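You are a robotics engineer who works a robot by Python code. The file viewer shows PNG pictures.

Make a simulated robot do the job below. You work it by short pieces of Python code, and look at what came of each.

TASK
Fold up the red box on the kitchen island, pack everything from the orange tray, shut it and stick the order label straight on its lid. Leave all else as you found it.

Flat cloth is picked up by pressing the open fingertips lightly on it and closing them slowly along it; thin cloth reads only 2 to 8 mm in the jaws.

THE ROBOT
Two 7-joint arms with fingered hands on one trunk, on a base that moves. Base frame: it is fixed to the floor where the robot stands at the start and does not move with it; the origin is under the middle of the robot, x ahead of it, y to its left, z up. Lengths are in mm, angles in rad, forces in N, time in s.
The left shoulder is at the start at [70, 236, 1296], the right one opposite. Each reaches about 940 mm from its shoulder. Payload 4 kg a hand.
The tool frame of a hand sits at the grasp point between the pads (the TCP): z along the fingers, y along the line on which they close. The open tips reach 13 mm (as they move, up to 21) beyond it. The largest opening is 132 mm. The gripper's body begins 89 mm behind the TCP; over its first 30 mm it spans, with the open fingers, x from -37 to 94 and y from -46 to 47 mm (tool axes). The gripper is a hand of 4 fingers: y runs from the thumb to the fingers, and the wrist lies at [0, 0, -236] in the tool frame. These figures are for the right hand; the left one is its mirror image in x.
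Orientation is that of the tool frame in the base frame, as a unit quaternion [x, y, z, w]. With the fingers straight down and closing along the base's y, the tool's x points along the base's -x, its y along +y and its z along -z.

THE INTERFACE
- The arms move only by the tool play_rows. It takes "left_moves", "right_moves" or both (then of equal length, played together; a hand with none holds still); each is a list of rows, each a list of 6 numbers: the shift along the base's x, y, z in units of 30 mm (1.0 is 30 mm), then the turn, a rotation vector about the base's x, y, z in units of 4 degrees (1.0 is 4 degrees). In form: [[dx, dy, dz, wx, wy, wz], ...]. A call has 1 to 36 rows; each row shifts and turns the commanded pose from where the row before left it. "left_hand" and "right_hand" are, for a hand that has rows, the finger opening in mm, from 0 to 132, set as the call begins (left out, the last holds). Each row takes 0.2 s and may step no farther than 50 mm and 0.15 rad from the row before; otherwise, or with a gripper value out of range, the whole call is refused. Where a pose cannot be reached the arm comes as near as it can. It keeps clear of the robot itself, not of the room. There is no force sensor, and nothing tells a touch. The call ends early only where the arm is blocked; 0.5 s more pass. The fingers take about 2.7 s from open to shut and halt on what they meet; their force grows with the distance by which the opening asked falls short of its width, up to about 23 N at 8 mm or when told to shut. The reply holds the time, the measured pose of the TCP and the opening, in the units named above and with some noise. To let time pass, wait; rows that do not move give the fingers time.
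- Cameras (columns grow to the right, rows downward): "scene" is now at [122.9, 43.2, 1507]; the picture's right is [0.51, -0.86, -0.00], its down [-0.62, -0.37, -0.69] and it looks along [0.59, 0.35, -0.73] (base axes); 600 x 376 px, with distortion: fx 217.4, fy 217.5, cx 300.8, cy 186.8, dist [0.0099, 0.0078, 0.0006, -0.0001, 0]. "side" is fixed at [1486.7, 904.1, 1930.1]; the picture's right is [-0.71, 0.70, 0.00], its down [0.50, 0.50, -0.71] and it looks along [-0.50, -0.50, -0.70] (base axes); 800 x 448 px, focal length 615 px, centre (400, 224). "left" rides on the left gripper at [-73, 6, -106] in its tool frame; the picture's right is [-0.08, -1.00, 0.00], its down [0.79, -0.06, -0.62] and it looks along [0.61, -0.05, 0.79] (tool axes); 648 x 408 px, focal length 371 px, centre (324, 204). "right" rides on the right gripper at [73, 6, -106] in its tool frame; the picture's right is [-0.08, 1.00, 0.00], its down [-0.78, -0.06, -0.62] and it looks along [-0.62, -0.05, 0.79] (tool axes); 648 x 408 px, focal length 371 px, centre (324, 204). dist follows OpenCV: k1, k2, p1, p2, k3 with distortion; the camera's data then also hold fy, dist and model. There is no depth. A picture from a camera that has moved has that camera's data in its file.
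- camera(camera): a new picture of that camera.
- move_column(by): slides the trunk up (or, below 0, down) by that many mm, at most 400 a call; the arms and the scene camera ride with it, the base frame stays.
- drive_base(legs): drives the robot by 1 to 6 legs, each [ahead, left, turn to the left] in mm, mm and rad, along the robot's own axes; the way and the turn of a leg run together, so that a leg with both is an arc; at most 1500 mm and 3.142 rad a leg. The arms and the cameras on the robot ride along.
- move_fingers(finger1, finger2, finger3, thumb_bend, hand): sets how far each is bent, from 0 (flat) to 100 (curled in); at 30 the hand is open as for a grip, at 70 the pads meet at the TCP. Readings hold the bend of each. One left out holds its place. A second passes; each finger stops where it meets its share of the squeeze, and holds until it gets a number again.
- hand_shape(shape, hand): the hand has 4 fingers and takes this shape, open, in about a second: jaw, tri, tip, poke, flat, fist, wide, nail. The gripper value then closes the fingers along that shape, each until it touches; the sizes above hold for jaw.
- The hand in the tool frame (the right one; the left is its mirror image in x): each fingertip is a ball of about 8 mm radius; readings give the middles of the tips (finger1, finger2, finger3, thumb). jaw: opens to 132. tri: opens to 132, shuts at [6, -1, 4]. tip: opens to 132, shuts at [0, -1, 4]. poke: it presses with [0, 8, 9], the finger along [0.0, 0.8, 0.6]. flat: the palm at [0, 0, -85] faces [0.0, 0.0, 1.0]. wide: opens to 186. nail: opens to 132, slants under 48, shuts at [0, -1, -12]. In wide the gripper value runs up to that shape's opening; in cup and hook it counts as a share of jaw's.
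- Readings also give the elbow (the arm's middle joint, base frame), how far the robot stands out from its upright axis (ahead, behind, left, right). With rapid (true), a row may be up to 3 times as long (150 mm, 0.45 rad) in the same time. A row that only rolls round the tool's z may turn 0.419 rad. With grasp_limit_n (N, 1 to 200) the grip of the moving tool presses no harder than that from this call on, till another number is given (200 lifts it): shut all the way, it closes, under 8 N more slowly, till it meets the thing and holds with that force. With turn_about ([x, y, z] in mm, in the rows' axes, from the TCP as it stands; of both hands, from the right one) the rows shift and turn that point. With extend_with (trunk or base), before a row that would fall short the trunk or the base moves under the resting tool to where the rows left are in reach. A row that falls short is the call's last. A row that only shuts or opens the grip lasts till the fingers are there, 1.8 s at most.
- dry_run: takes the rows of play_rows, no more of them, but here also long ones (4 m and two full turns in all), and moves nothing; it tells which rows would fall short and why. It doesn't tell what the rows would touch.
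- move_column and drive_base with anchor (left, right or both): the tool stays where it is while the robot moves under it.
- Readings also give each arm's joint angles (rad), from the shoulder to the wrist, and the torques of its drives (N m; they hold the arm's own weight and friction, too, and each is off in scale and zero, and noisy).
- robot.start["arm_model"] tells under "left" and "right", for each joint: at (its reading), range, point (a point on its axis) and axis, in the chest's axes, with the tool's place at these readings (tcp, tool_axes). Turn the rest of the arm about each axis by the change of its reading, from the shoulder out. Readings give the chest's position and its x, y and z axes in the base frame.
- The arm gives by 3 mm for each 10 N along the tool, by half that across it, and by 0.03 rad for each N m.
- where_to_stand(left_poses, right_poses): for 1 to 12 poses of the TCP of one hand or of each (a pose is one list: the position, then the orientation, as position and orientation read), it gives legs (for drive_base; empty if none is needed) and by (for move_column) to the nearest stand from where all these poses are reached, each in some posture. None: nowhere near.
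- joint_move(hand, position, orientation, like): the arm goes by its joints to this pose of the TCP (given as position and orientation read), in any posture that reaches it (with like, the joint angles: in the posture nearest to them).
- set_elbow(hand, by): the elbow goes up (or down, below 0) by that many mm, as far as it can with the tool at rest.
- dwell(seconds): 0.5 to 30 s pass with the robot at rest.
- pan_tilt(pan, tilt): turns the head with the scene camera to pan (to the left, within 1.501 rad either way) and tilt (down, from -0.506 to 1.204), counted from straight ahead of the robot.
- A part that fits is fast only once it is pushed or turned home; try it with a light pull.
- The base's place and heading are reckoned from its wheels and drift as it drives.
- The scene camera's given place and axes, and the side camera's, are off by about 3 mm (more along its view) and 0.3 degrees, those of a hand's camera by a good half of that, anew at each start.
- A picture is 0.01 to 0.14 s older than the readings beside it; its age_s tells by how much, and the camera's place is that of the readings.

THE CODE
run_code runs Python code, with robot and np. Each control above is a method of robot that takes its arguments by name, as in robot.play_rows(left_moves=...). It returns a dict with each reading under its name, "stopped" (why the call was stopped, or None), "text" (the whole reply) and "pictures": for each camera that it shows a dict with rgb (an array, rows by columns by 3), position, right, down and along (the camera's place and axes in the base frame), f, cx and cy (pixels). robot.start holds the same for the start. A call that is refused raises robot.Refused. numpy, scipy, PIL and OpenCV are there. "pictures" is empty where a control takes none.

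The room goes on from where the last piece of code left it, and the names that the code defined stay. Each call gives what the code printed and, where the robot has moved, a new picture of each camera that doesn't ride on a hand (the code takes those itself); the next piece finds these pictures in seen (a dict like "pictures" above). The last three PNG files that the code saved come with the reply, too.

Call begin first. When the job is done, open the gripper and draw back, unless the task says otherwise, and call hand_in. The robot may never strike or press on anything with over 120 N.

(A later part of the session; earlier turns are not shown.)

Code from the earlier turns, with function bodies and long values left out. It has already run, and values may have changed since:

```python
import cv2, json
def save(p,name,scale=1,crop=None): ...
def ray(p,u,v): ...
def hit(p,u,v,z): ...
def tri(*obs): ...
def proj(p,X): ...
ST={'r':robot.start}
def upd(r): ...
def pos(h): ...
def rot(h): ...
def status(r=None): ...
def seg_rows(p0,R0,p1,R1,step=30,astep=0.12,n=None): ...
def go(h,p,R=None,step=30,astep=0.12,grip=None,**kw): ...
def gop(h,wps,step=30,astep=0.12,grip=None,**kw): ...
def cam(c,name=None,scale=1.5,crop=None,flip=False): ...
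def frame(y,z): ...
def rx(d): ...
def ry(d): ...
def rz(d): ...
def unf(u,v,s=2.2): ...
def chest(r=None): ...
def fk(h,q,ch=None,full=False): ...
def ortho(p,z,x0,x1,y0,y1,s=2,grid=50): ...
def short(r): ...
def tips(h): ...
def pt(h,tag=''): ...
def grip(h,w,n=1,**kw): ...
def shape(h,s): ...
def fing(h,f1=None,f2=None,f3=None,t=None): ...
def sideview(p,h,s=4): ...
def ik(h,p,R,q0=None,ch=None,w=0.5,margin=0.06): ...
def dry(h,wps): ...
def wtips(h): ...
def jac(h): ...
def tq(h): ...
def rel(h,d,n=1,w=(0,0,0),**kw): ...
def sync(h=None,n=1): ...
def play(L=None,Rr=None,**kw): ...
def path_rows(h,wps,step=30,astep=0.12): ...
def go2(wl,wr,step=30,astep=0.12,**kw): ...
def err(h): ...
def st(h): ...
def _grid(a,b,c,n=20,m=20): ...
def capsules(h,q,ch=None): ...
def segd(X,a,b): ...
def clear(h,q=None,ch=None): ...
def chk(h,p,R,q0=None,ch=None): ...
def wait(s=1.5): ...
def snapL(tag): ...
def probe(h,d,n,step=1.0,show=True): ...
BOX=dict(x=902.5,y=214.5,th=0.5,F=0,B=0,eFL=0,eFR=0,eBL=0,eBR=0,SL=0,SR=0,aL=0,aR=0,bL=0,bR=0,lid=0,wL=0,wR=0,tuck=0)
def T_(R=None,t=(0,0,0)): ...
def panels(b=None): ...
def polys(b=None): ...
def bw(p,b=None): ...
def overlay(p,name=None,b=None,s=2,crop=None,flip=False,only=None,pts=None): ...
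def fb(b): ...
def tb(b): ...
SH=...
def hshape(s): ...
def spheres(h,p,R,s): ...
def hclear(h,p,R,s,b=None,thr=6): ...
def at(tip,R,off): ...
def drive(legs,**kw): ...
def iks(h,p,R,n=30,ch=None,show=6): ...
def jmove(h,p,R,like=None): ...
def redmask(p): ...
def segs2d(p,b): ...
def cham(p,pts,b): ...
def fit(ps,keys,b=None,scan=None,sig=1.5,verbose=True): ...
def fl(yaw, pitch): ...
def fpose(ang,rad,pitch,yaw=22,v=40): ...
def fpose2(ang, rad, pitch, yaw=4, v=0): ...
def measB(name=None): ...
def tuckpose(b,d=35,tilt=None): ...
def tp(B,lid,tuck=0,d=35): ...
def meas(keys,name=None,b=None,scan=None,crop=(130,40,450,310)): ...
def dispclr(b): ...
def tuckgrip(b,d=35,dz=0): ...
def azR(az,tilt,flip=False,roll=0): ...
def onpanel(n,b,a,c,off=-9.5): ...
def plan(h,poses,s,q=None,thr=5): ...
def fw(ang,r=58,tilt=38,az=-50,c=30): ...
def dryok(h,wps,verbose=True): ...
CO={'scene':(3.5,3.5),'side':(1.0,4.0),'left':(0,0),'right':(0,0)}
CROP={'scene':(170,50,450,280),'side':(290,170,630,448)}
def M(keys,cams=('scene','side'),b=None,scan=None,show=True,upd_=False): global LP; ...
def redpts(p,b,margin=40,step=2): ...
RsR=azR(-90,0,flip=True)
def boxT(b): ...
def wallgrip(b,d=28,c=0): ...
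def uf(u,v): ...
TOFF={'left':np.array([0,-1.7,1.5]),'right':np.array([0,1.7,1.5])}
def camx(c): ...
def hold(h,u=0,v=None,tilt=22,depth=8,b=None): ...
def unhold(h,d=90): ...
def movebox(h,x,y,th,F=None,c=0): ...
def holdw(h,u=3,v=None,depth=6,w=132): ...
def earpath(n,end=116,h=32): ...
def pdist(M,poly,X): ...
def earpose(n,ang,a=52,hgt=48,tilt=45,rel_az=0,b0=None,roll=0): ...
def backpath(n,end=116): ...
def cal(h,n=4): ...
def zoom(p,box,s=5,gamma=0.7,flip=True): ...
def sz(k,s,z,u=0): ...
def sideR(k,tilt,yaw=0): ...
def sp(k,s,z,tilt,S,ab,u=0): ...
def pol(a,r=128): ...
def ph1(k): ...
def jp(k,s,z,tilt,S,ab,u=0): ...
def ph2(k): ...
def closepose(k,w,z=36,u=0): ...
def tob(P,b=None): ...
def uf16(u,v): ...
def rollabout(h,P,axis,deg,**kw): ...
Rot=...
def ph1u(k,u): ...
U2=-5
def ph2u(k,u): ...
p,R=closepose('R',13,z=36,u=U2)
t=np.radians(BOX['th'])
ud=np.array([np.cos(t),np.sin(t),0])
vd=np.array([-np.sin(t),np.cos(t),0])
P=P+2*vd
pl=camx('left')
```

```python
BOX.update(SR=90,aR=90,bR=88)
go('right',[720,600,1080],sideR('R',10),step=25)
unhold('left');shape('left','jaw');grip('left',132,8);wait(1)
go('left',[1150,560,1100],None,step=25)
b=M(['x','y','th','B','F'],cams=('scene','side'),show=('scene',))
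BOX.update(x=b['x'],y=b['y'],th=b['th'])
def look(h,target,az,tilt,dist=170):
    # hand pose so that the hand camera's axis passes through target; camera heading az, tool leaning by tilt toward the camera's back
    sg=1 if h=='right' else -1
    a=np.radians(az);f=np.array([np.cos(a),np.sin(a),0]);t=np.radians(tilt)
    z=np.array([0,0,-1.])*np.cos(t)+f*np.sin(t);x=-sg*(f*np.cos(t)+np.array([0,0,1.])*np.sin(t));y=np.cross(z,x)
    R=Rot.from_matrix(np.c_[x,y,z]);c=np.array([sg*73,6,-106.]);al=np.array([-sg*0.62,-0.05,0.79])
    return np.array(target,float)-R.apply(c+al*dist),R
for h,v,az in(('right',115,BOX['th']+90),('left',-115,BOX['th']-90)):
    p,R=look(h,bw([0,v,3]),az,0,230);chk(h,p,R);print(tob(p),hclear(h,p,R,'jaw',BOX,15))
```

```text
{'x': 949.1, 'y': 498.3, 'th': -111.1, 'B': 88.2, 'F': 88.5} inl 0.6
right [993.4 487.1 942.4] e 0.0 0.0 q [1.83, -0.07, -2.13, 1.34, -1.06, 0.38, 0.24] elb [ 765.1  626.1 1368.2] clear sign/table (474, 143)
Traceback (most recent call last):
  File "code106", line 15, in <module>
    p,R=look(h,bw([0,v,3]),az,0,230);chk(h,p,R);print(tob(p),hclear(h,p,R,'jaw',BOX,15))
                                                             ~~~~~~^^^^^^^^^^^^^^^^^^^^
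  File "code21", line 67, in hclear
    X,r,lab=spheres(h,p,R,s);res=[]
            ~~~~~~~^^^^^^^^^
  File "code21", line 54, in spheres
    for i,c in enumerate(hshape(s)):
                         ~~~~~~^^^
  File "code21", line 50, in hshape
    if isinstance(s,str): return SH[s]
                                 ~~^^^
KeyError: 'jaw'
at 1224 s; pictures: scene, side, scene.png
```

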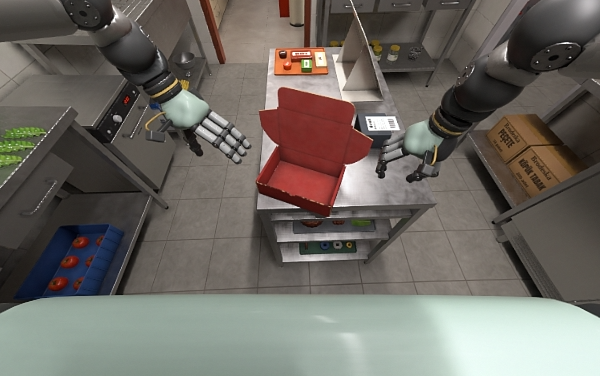

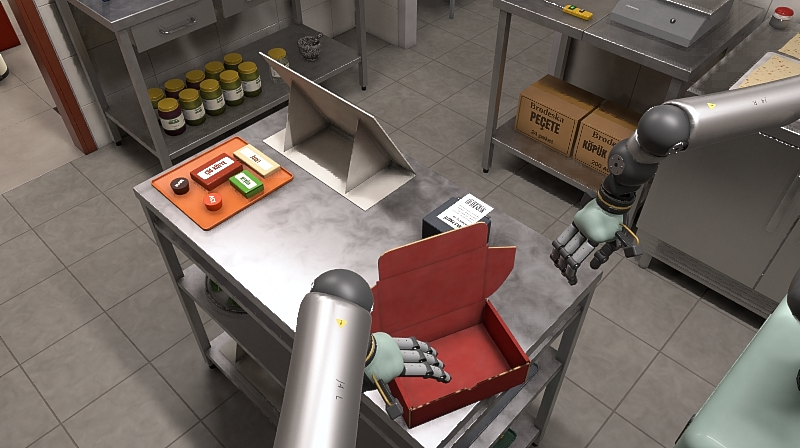

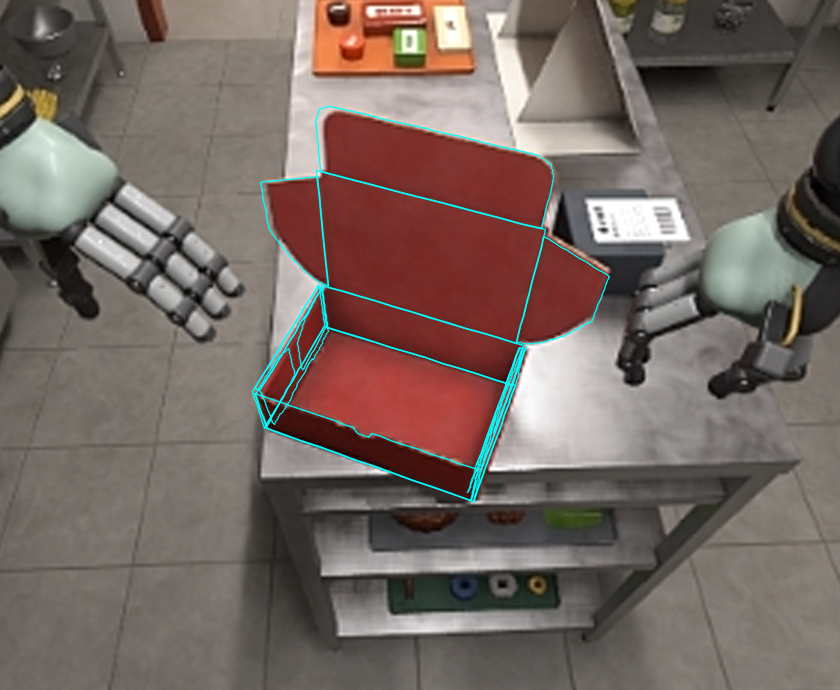

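```python
print(SH.keys())
BOX.update(x=948,y=499.5,th=-110.8,F=89.5,B=88)
p0,R0=wallgrip(BOX);grip('left',50,1);go('left',p0+[0,0,150],R0,step=25)
movebox('left',950,478,-90)
go('left',[1130,590,1080],None,step=25)
b=M(['x','y','th','B','F'],cams=('scene','side'),show=('scene','side'))
```

```text
dict_keys(['poke', 'flat', 'fist'])
 jaw 0.0 [70.0, 70.0, 70.0, 70.0] [[-22.4, 8.3, 5.3], [0.2, 8.4, 4.6], [23.1, 8.0, 4.9], [-0.5, -7.3, 3.0]]
{'x': 949.5, 'y': 474.8, 'th': -92.5, 'B': 87.7, 'F': 88.1} inl 0.49
at 1246 s; pictures: scene, side, scene.png, side.png
```

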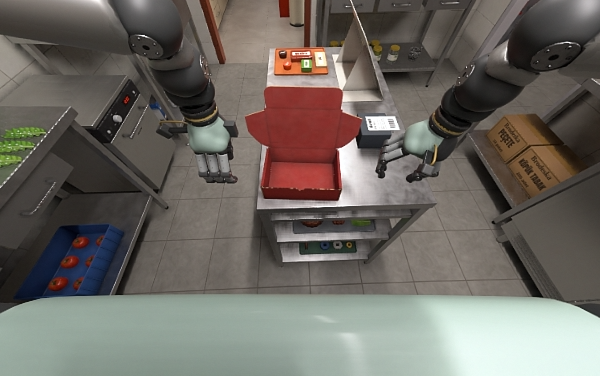

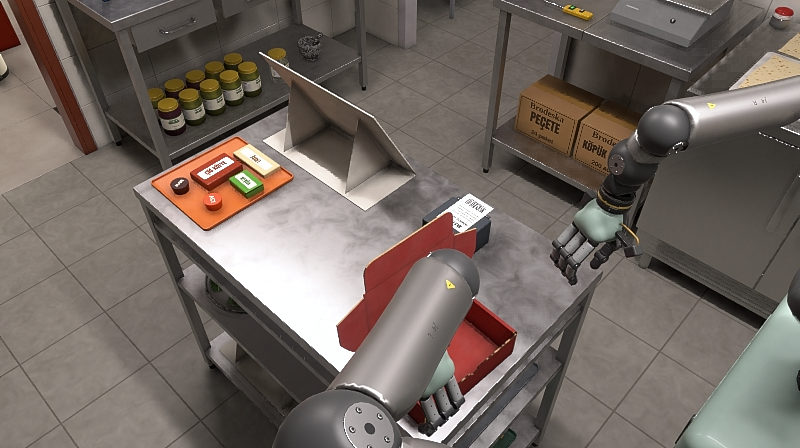

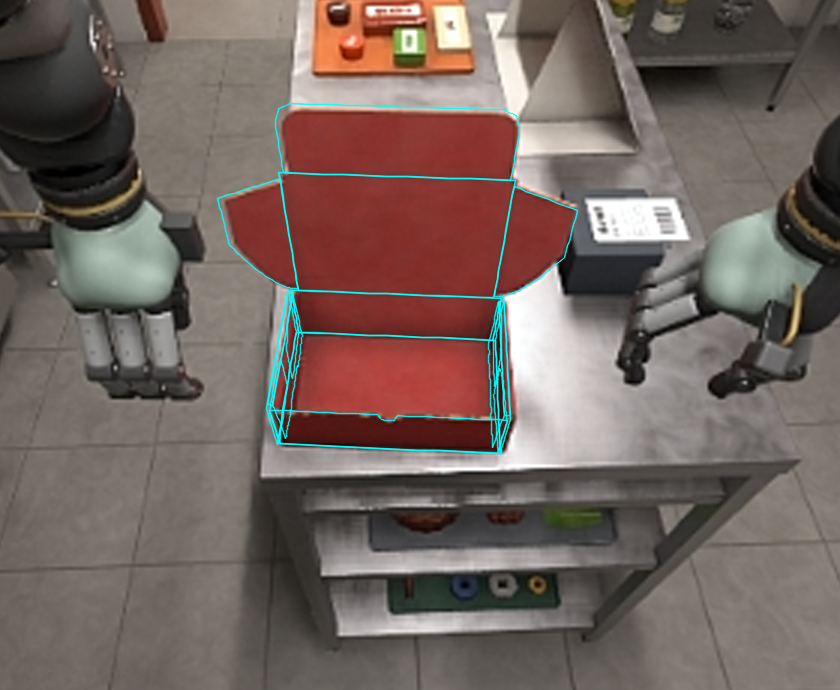

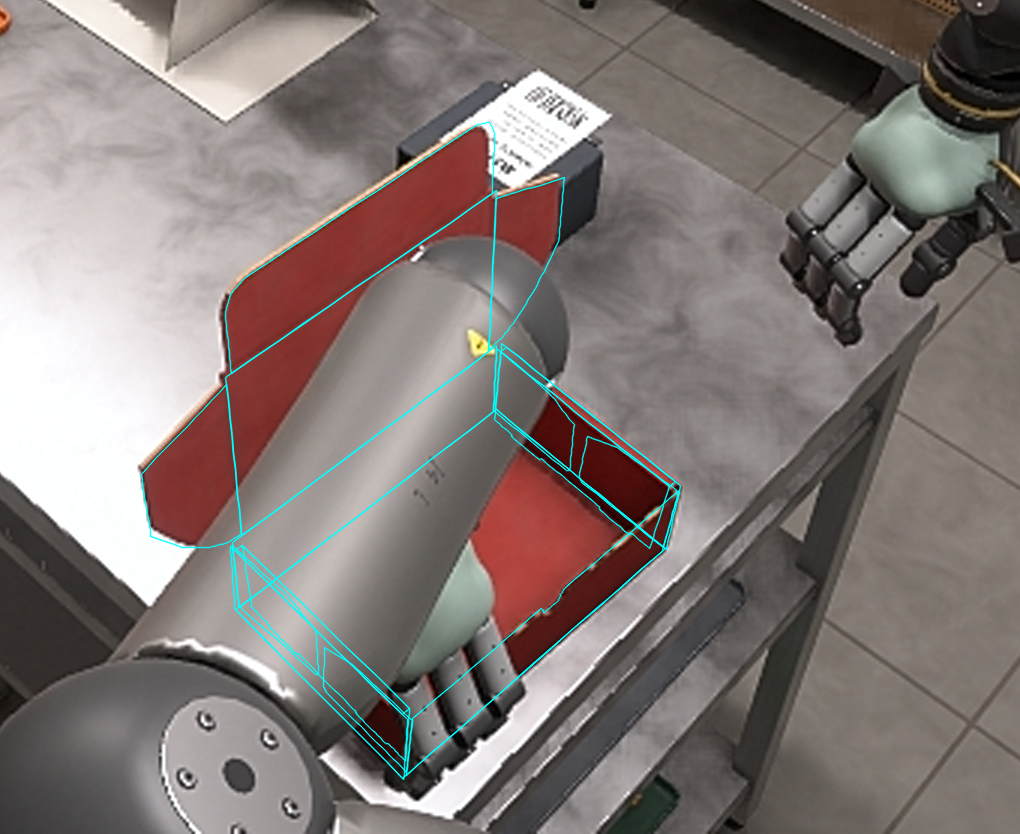

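```python
BOX.update(x=948,y=476,th=-91.5,F=89,B=88)
Rv=rz(BOX['th']+90)*RsR
go('left',bw([-15,-15,150]),Rv,step=25,grip=90);go('left',bw([-15,-15,95]),Rv,step=15);wait(0.5)
pl=camx('left');save(zoom(pl,(0,0,648,408),s=2,gamma=0.6),'l.png')
go('left',bw([-15,-15,170]),Rv,step=25);go('left',[1150,590,1080],None,step=25)
go('right',bw([-35,-120,190]),Rv,step=25,grip=90);go('right',bw([-15,15,150]),Rv,step=25);go('right',bw([-15,15,95]),Rv,step=15);wait(0.5)
pr=camx('right');save(zoom(pr,(0,0,648,408),s=2,gamma=0.6),'r.png')
```

```text
at 1262 s; pictures: scene, side, l.png, r.png
```

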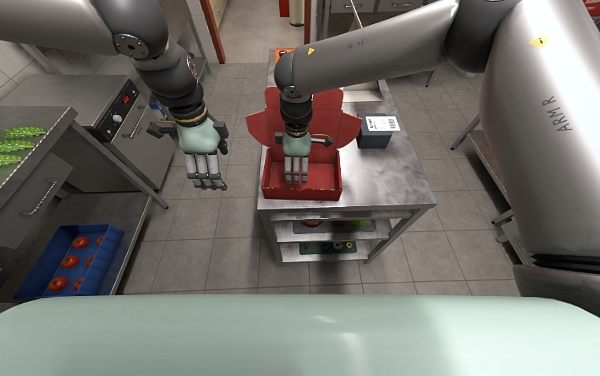

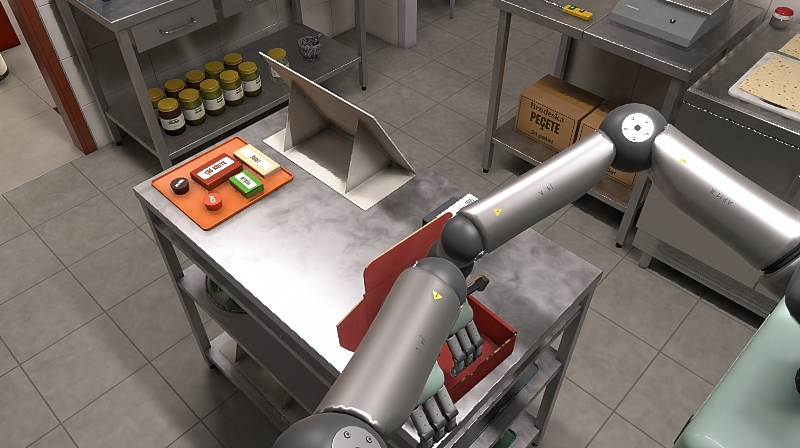

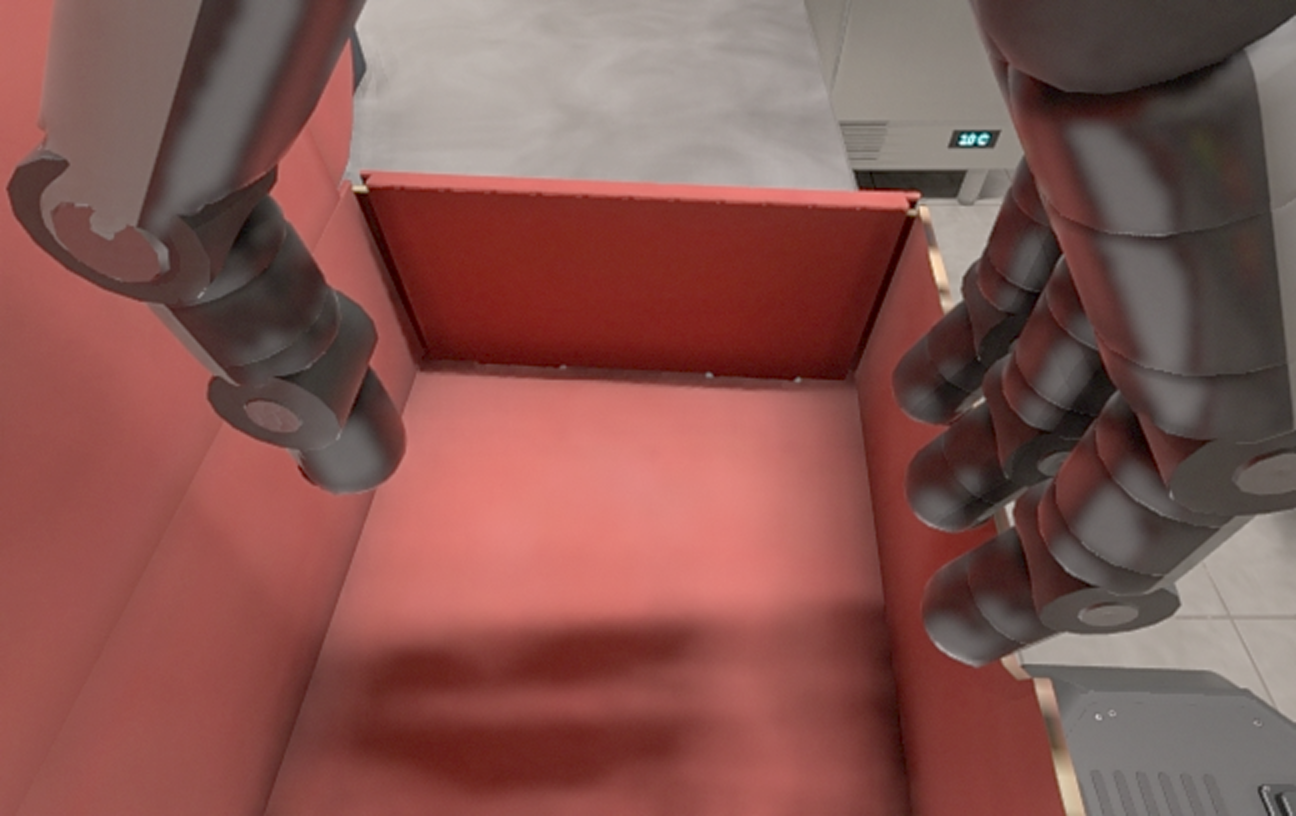

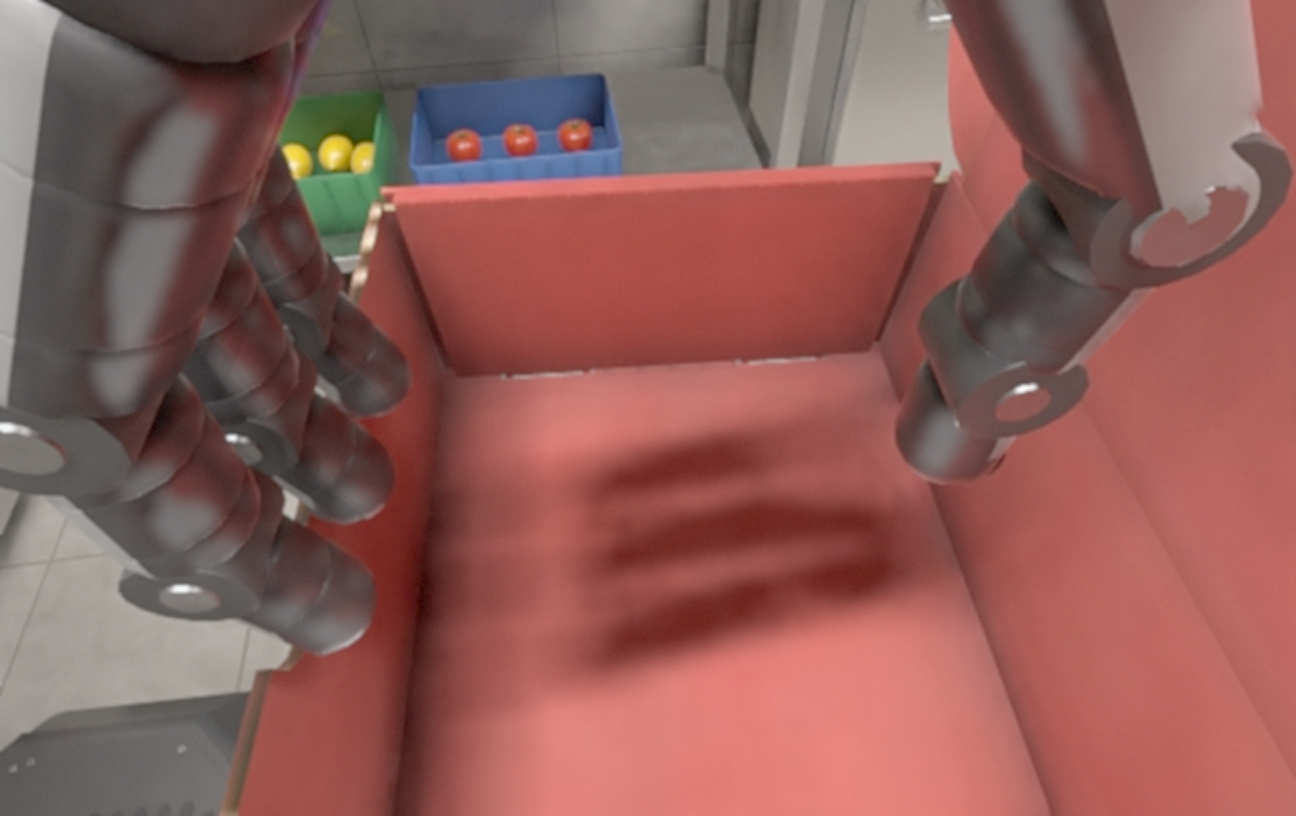

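```python
save(np.vstack([zoom(pr,(200,165,460,205),s=6,gamma=0.7),zoom(pl,(190,165,450,205),s=6,gamma=0.7)]),'z.png')
b=fit([pl,pr],['x','y','th'],BOX)
for nm,p,qs in(('left wall foot',pr,[(455,376),(872,352),(548,374),(780,359)]),('right wall foot',pl,[(428,361),(848,378)])):
    print(nm,[tob(hit(p,*uf(*q),864.5),b).tolist() for q in qs])
for nm,p,qs in(('left rim',pr,[(395,205),(934,178),(383,187),(938,163)]),('right rim',pl,[(368,189),(908,209),(362,172),(919,193)])):
    print(nm,[tob(hit(p,*uf(*q),938),b).tolist() for q in qs])
```

```text
{'x': 949.2, 'y': 475.7, 'th': -91.4} inl 0.64
left wall foot [[-76.0, 116.7, 3.5], [73.6, 115.9, 3.5], [-43.3, 114.9, 3.5], [39.8, 115.2, 3.5]]
right wall foot [[75.1, -115.3, 3.5], [-73.5, -117.7, 3.5]]
left rim [[-77.0, 115.3, 77.0], [73.8, 115.0, 77.0], [-81.5, 123.9, 77.0], [77.3, 122.0, 77.0]]
right rim [[74.2, -113.7, 77.0], [-73.9, -115.1, 77.0], [78.3, -121.4, 77.0], [-77.9, -122.5, 77.0]]
at 1262 s; pictures: z.png
```

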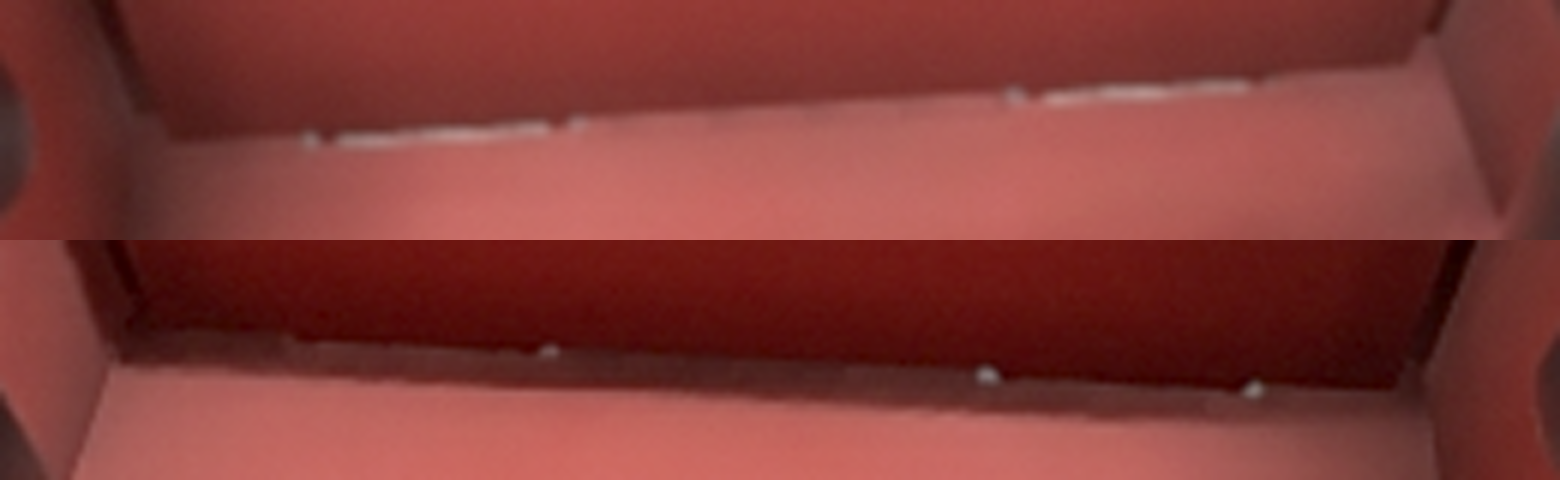

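```python
BOX.update(x=949,y=475.7,th=-91.4)
go('right',bw([-15,15,170]),Rv,step=25);go('right',[740,590,1080],None,step=25)
t=np.radians(BOX['th']);ud=np.array([np.cos(t),np.sin(t),0]);vd=np.array([-np.sin(t),np.cos(t),0])
Rl=sideR('L',10);P=bw([-5,120.5,30]);pp=at(P,Rl,[0,0,4.5])
go('left',pp+[15,0,140],Rl,step=25,grip=45);go('left',pp,Rl,step=15);grip('left',0,8,grasp_limit_n=200);wait(1);st('left')
for i in range(5):
    rollabout('left',P,-ud,-4.5,grip=0);wait(0.5);W=wtips('left');print(ST['r']['left_grip_width'],err('left'),tob(W[1]),tob(W[3]))
go('right',bw([-20,-75,130]),Rv,step=25);wait(0.5)
pr=camx('right');save(zoom(pr,(160,100,480,300),s=4,gamma=0.7),'r.png')
```

```text
left [1070.5  475.5  897.7] err [ 0.1 -2.2 -0.4 -0.  -0.  -0.1] w 7.1 q [1.72, 0.47, -2.09, 1.59, -0.96, 0.2, 1.1] elb [1320.6, 647.0, 1329.8] tips [[1061.4, 497.8, 894.9], [1060.8, 475.3, 895.0], [1060.0, 452.6, 894.8], [1081.8, 475.1, 892.0]]
7.1 [-0.8 -1.4  0.2 -0.1  0.2 -0.1] [ -3.1 110.7  34. ] [ -3.4 132.7  33.8]
6.4 [-1.3 -1.  -0.2  0.1 -0.  -0.2] [ -3.9 111.1  33. ] [ -3.9 132.1  34.5]
6.8 [ 0.5 -0.7  0.   0.   0.1 -0.1] [ -4.2 112.8  32.6] [ -4.2 133.6  35.7]
6.8 [-0.3 -1.2 -0.1  0.   0.1  0. ] [ -3.6 112.1  31.9] [ -4.3 133.1  36.3]
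6.9 [ 0.5 -1.8  0.  -0.1  0.1 -0.2] [ -3.6 113.2  31.8] [ -3.7 133.5  37.4]
at 1287 s; pictures: scene, side, r.png
```

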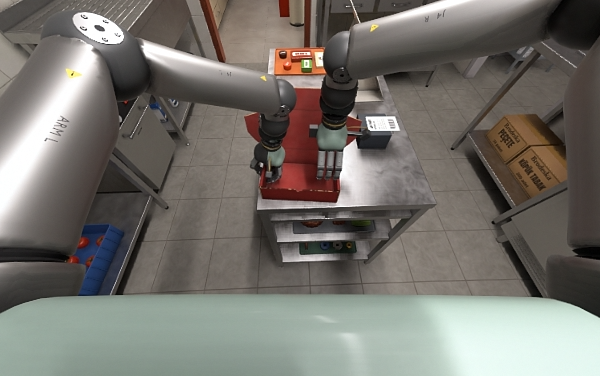

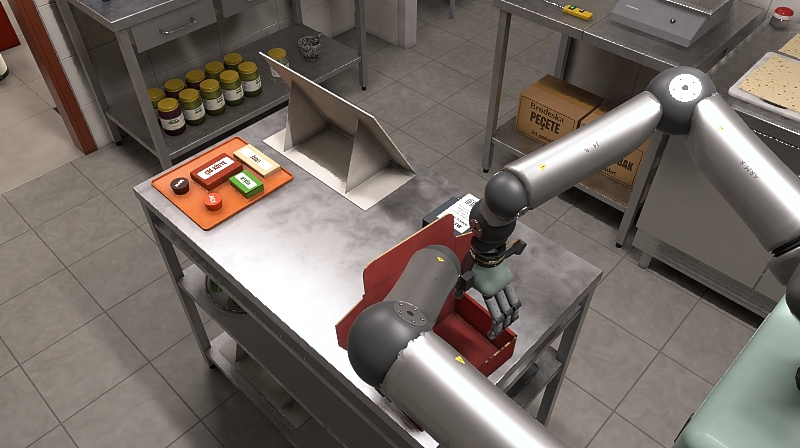

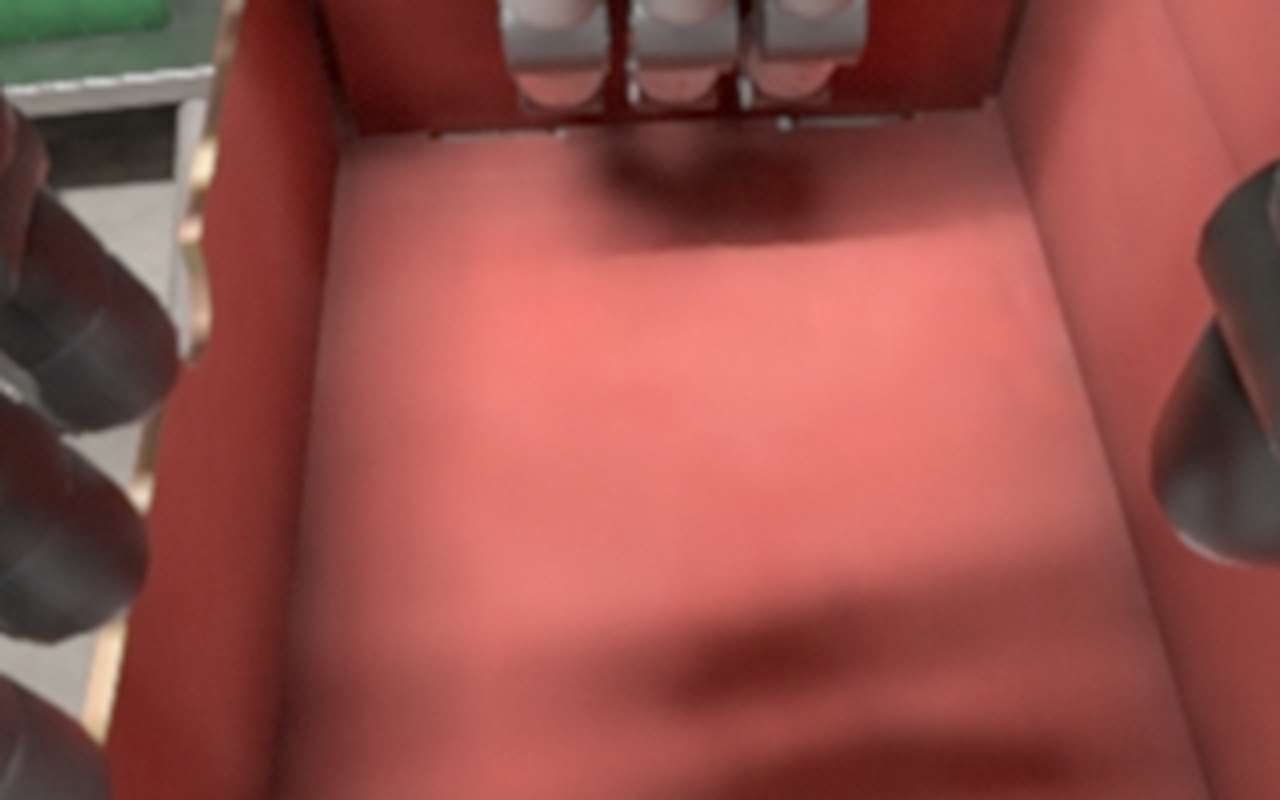

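```python
go('right',bw([-20,-100,190]),Rv,step=25)
rel('left',[0,0,-3],2);wait(20);print(err('left'));rel('left',[0,0,3],2)
grip('left',45,8);wait(1);gop('left',[(pp+[0,0,40],sideR('L',0)),(pp+[15,0,140],Rl)],step=15);go('left',[1170,590,1080],None,step=25)
go('right',bw([-15,15,150]),Rv,step=25);go('right',bw([-15,15,95]),Rv,step=15);wait(0.5)
pr2=camx('right');save(np.vstack([zoom(pr,(200,165,460,205),s=6,gamma=0.7)*0+zoom(pr2,(200,165,460,205),s=6,gamma=0.7),zoom(pl,(190,165,450,205),s=6,gamma=0.7)]),'z.png');save(zoom(pr2,(0,0,648,408),s=2,gamma=0.6),'r.png')
```

```text
[ 1.1 -0.3  2.4  0.   0.2 -0.2]
at 1322 s; pictures: scene, side, z.png, r.png
```

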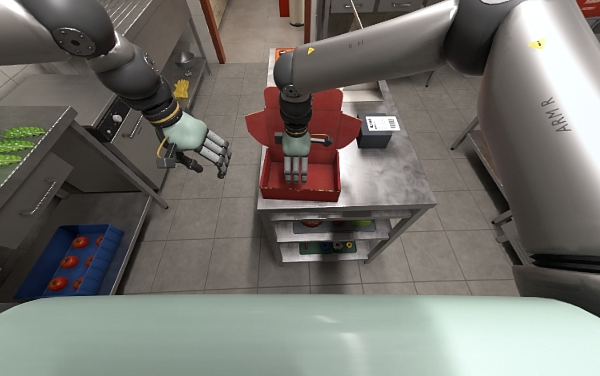

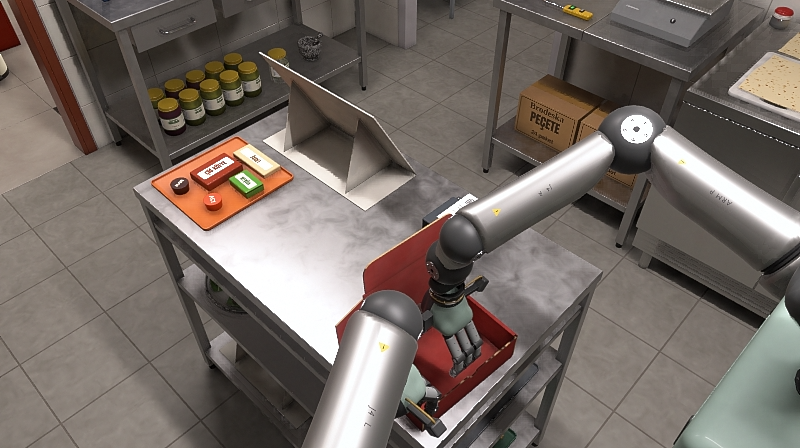

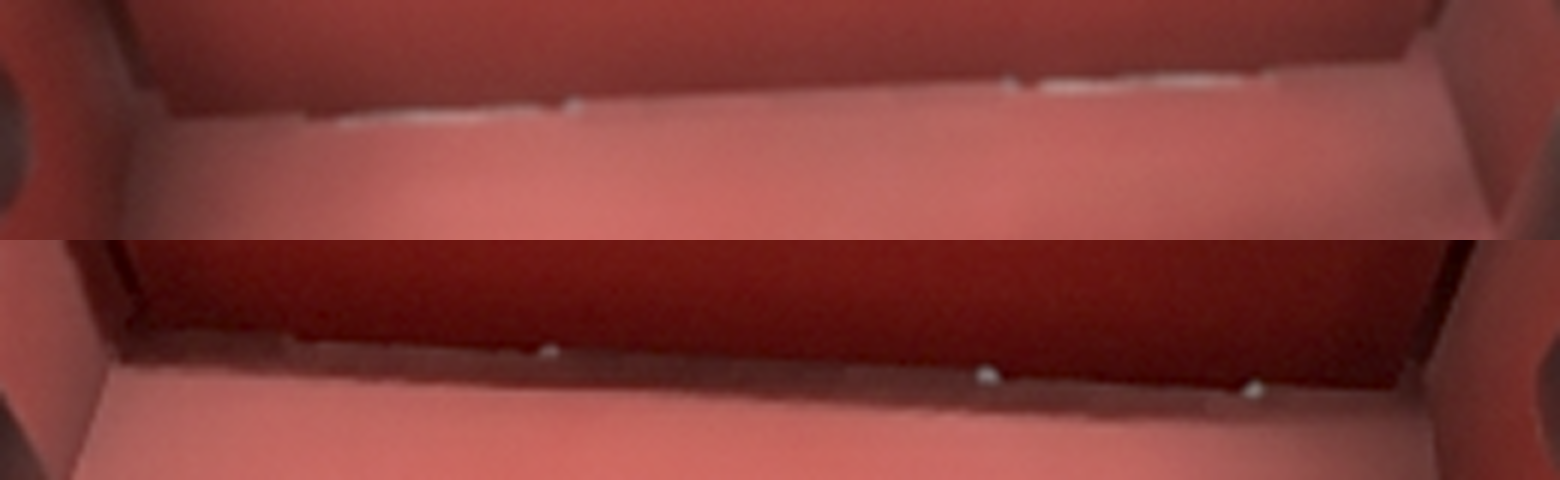

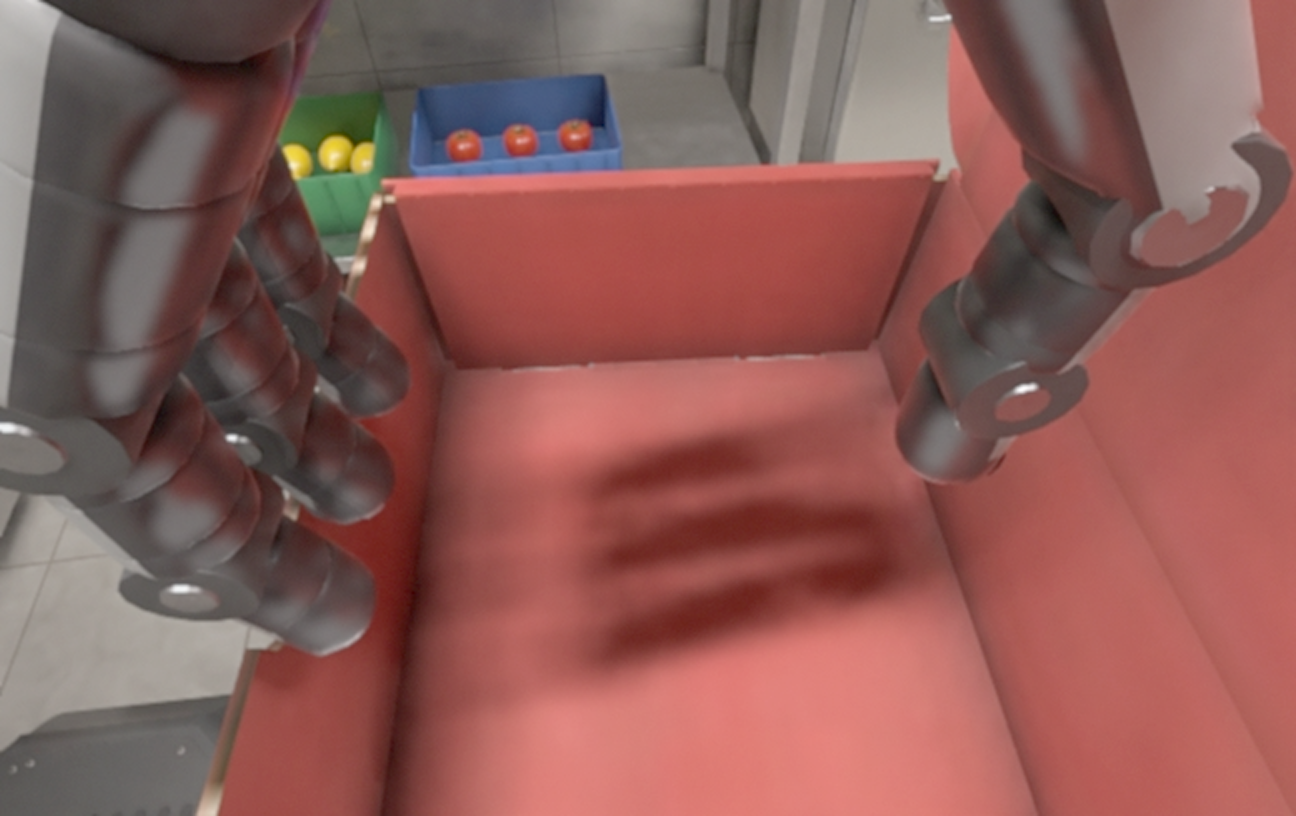

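```python
go('right',bw([-15,15,170]),Rv,step=25);go('right',[760,580,1130],None,step=25)
go2([1140,560,1220],rz(0)*sideR('L',15),[760,560,1220],sideR('R',15)) if False else None
gop('left',[([1150,560,1215],sideR('L',15))],step=25);gop('right',[([750,560,1215],sideR('R',15))],step=25)
status();print(ST['r']['stands out'])
ims=[]
for pan,tilt in((1.5,0.55),(0.7,0.6)):
    upd(robot.pan_tilt(pan=pan,tilt=tilt));p=cam('scene');ims.append(cv2.resize(p['rgb'],None,fx=2,fy=2,interpolation=cv2.INTER_CUBIC));globals()['PS%d'%len(ims)]=p
save(ims[0],'a.png');save(ims[1],'b.png')
```

```text
left [1148.5, 559.6, 1215.1] y [-0.97, 0.03, 0.26] z [-0.26, 0.0, -0.97] w 46.2 jaw q [2.464, 0.806, -2.068, 1.925, -1.278, 0.744, 1.11] elb [1414.0, 795.0, 1489.4]
right [751.0, 561.3, 1213.1] y [0.97, -0.02, 0.26] z [0.26, -0.0, -0.97] w 86.9 jaw q [2.457, 0.841, -2.042, 1.953, -1.295, 0.721, 1.18] elb [473.9, 789.9, 1479.5]
t 1330.7 stopped None base [949.5, 1033.2, -1.565] trunk [-775.0, 165.0]
[532.0, 288.0, 547.0, 555.0]
at 1334 s; pictures: scene, side, a.png, b.png
```

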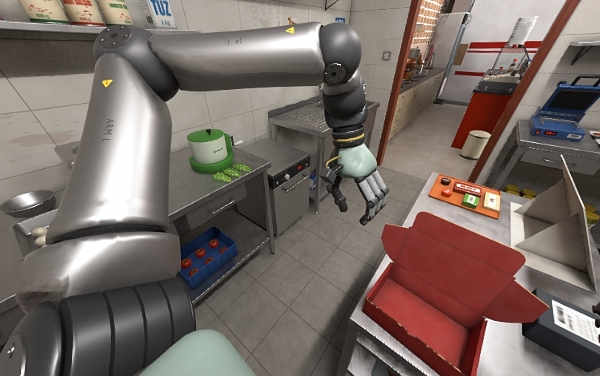

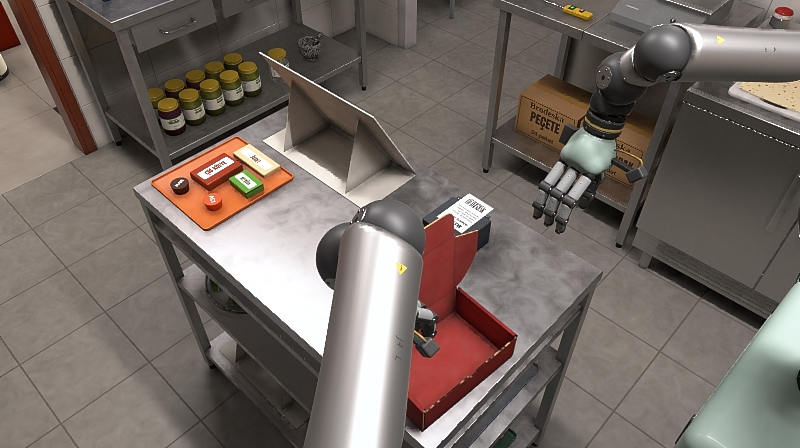

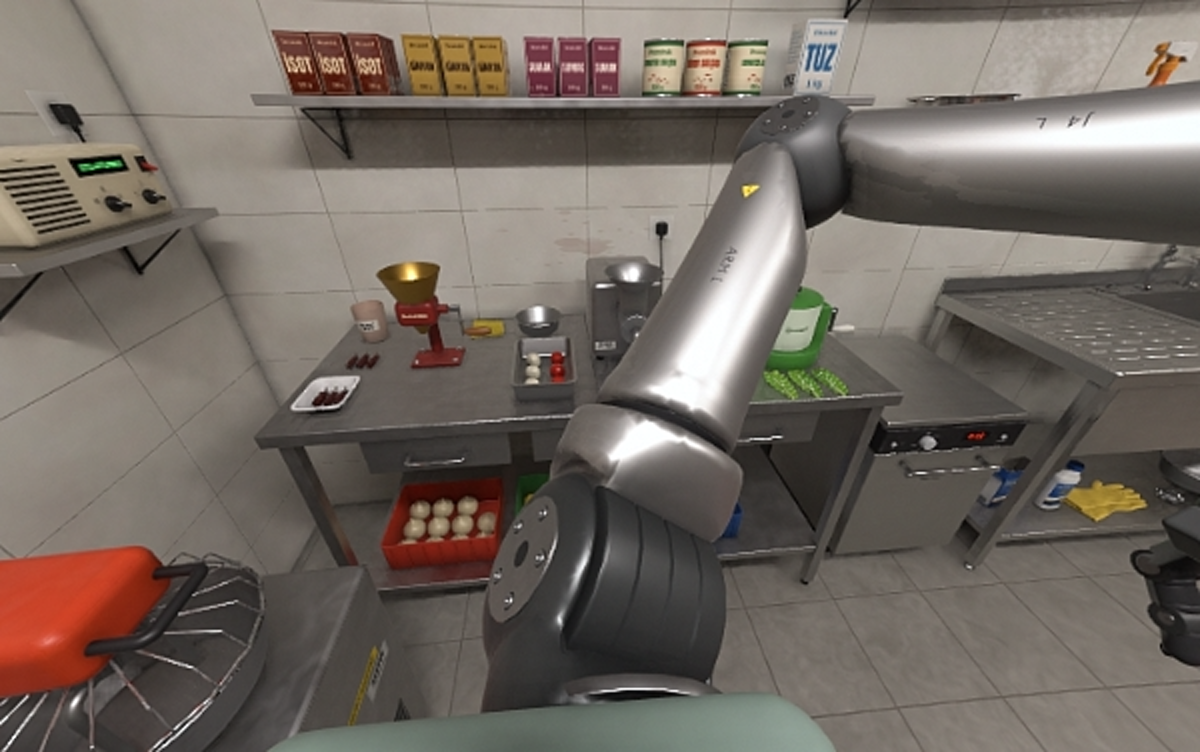

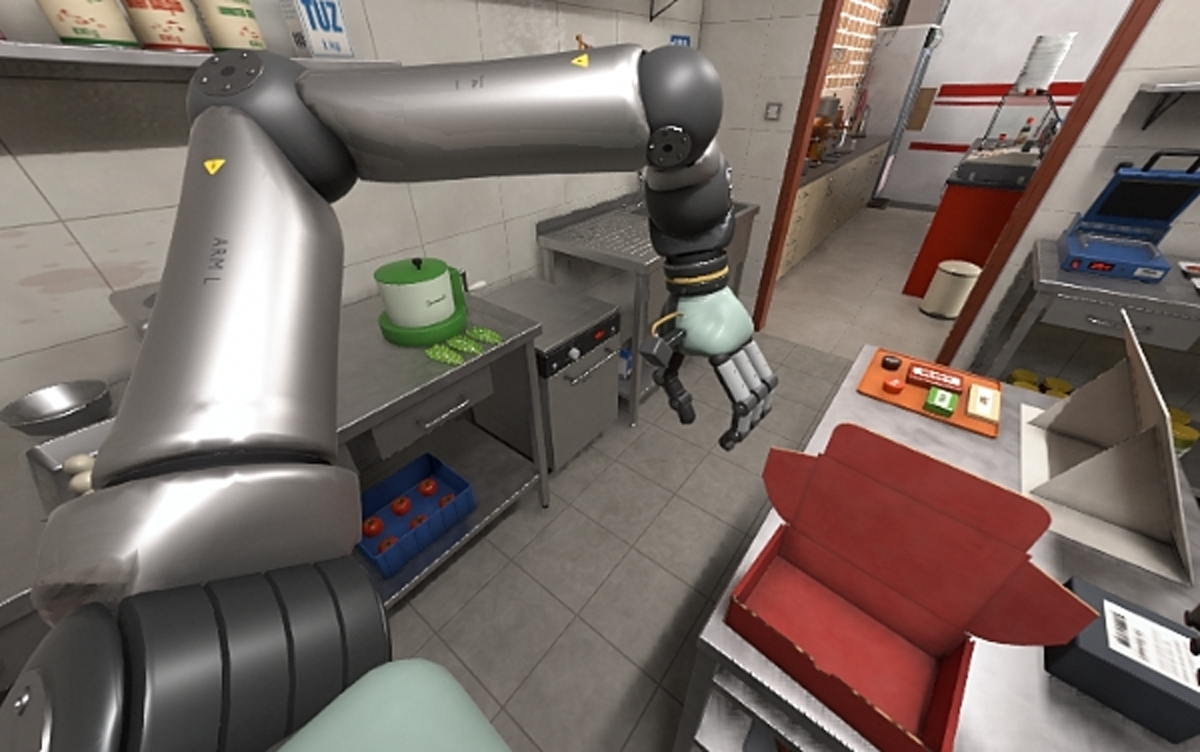

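```python
for nm,p,q,z in(('leg R',PS1,(806,582),0),('dishwasher',PS1,(835,553),0),('sink leg',PS1,(968,568),0),('counter L corner',PS1,(258,438),880),('counter R corner',PS1,(902,395),880),('leg b',PS2,(546,505),0),('sink leg b',PS2,(633,426),0),('counter b',PS2,(542,325),880),('mixer body',PS1,(365,567),600),('mixer head',PS1,(205,570),1100)):
    print(nm,hit(p,q[0]/2,q[1]/2,z))
```

```text
leg R [1978.8  150.2   -0. ]
dishwasher [2092.5  -22.6    0. ]
sink leg [2002.8 -494.1    0. ]
counter L corner [1865.7 1712.1  880. ]
counter R corner [1932.8  132.3  880. ]
leg b [1983.1  147.2    0. ]
sink leg b [2007.3 -499.8    0. ]
counter b [1930.6  124.4  880. ]
mixer body [1714.9 1494.5  600. ]
mixer head [1361. 1384. 1100.]
at 1334 s; pictures: none, as the robot has not moved
```

```python
upd(robot.pan_tilt(pan=0,tilt=0.95))
def base(): return np.array(ST['r']['robot x, y, heading'],float)
def leg_to(x,y,b=None):
    b=base() if b is None else b;d=np.array([x,y])-b[:2];c,s=np.cos(b[2]),np.sin(b[2]);return [float(d[0]*c+d[1]*s),float(-d[0]*s+d[1]*c),0.]
def turn_to(a):
    d=(np.radians(a)-base()[2]+np.pi)%(2*np.pi)-np.pi;return drive([[0,0,float(d)]])
drive([leg_to(950,965)]);drive([leg_to(1490,965)]);drive([leg_to(1500,420)])
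turn_to(180);status()
```

```text
drive None [949.6, 965.4, -1.557] [534.0, 288.0, 547.0, 555.0]
drive None [1479.8, 961.4, -1.563] [532.0, 288.0, 547.0, 555.0]
drive None [1501.6, 434.1, -1.548] [532.0, 288.0, 547.0, 555.0]
drive None [1501.6, 436.4, -3.131] [532.0, 288.0, 547.0, 555.0]
left [1026.0, 231.5, 1214.7] y [0.03, 0.97, 0.26] z [0.0, 0.26, -0.97] w 46.2 jaw q [2.464, 0.806, -2.068, 1.925, -1.278, 0.744, 1.11] elb [1262.3, -39.4, 1487.3]
right [1024.8, 629.6, 1213.0] y [-0.02, -0.96, 0.26] z [-0.01, -0.26, -0.97] w 86.9 jaw q [2.457, 0.841, -2.042, 1.953, -1.295, 0.721, 1.18] elb [1252.6, 906.1, 1483.8]
t 1351.0 stopped None base [1501.6, 436.4, -3.131] trunk [-775.0, 165.0]
at 1351 s; pictures: scene, side
```

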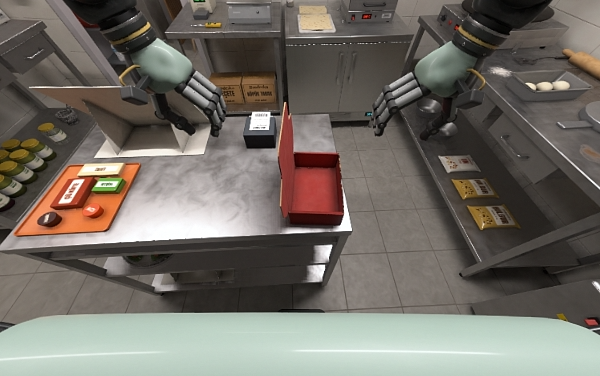

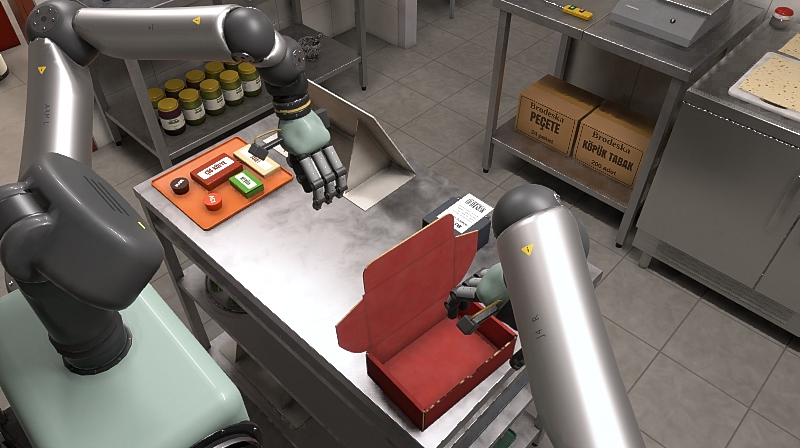

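```python
print(CO,TOFF,CROP)
pS=camx('scene');b=fit([pS],['x','y','th'],BOX);overlay(pS,'a.png',b,s=4,crop=(240,90,400,240))
pD=camx('side');b2=fit([pD],['x','y','th'],BOX)
drive([leg_to(1505,-430)])
pT=cam('scene','b.png',4,crop=(130,90,430,270));status()
```

```text
{'scene': (3.5, 3.5), 'side': (1.0, 4.0), 'left': (0, 0), 'right': (0, 0)} {'left': array([ 0. , -1.7,  1.5]), 'right': array([0. , 1.7, 1.5])} {'scene': (170, 50, 450, 280), 'side': (290, 170, 630, 448)}
{'x': 938.6, 'y': 470.7, 'th': -91.7} inl 0.96
{'x': 953.2, 'y': 476.6, 'th': -93.5} inl 0.75
drive None [1508.3, -418.2, -3.121] [532.0, 288.0, 547.0, 555.0]
left [1034.4, -626.8, 1214.9] y [0.02, 0.97, 0.26] z [-0.0, 0.26, -0.97] w 46.2 jaw q [2.464, 0.806, -2.068, 1.923, -1.278, 0.744, 1.11] elb [1272.7, -890.8, 1487.3]
right [1031.3, -227.7, 1213.3] y [-0.01, -0.97, 0.26] z [-0.0, -0.26, -0.97] w 86.9 jaw q [2.457, 0.841, -2.042, 1.951, -1.295, 0.721, 1.18] elb [1258.3, 49.5, 1482.8]
t 1356.3 stopped None base [1508.3, -418.2, -3.121] trunk [-775.0, 165.0]
at 1356 s; pictures: scene, side, a.png, b.png
```

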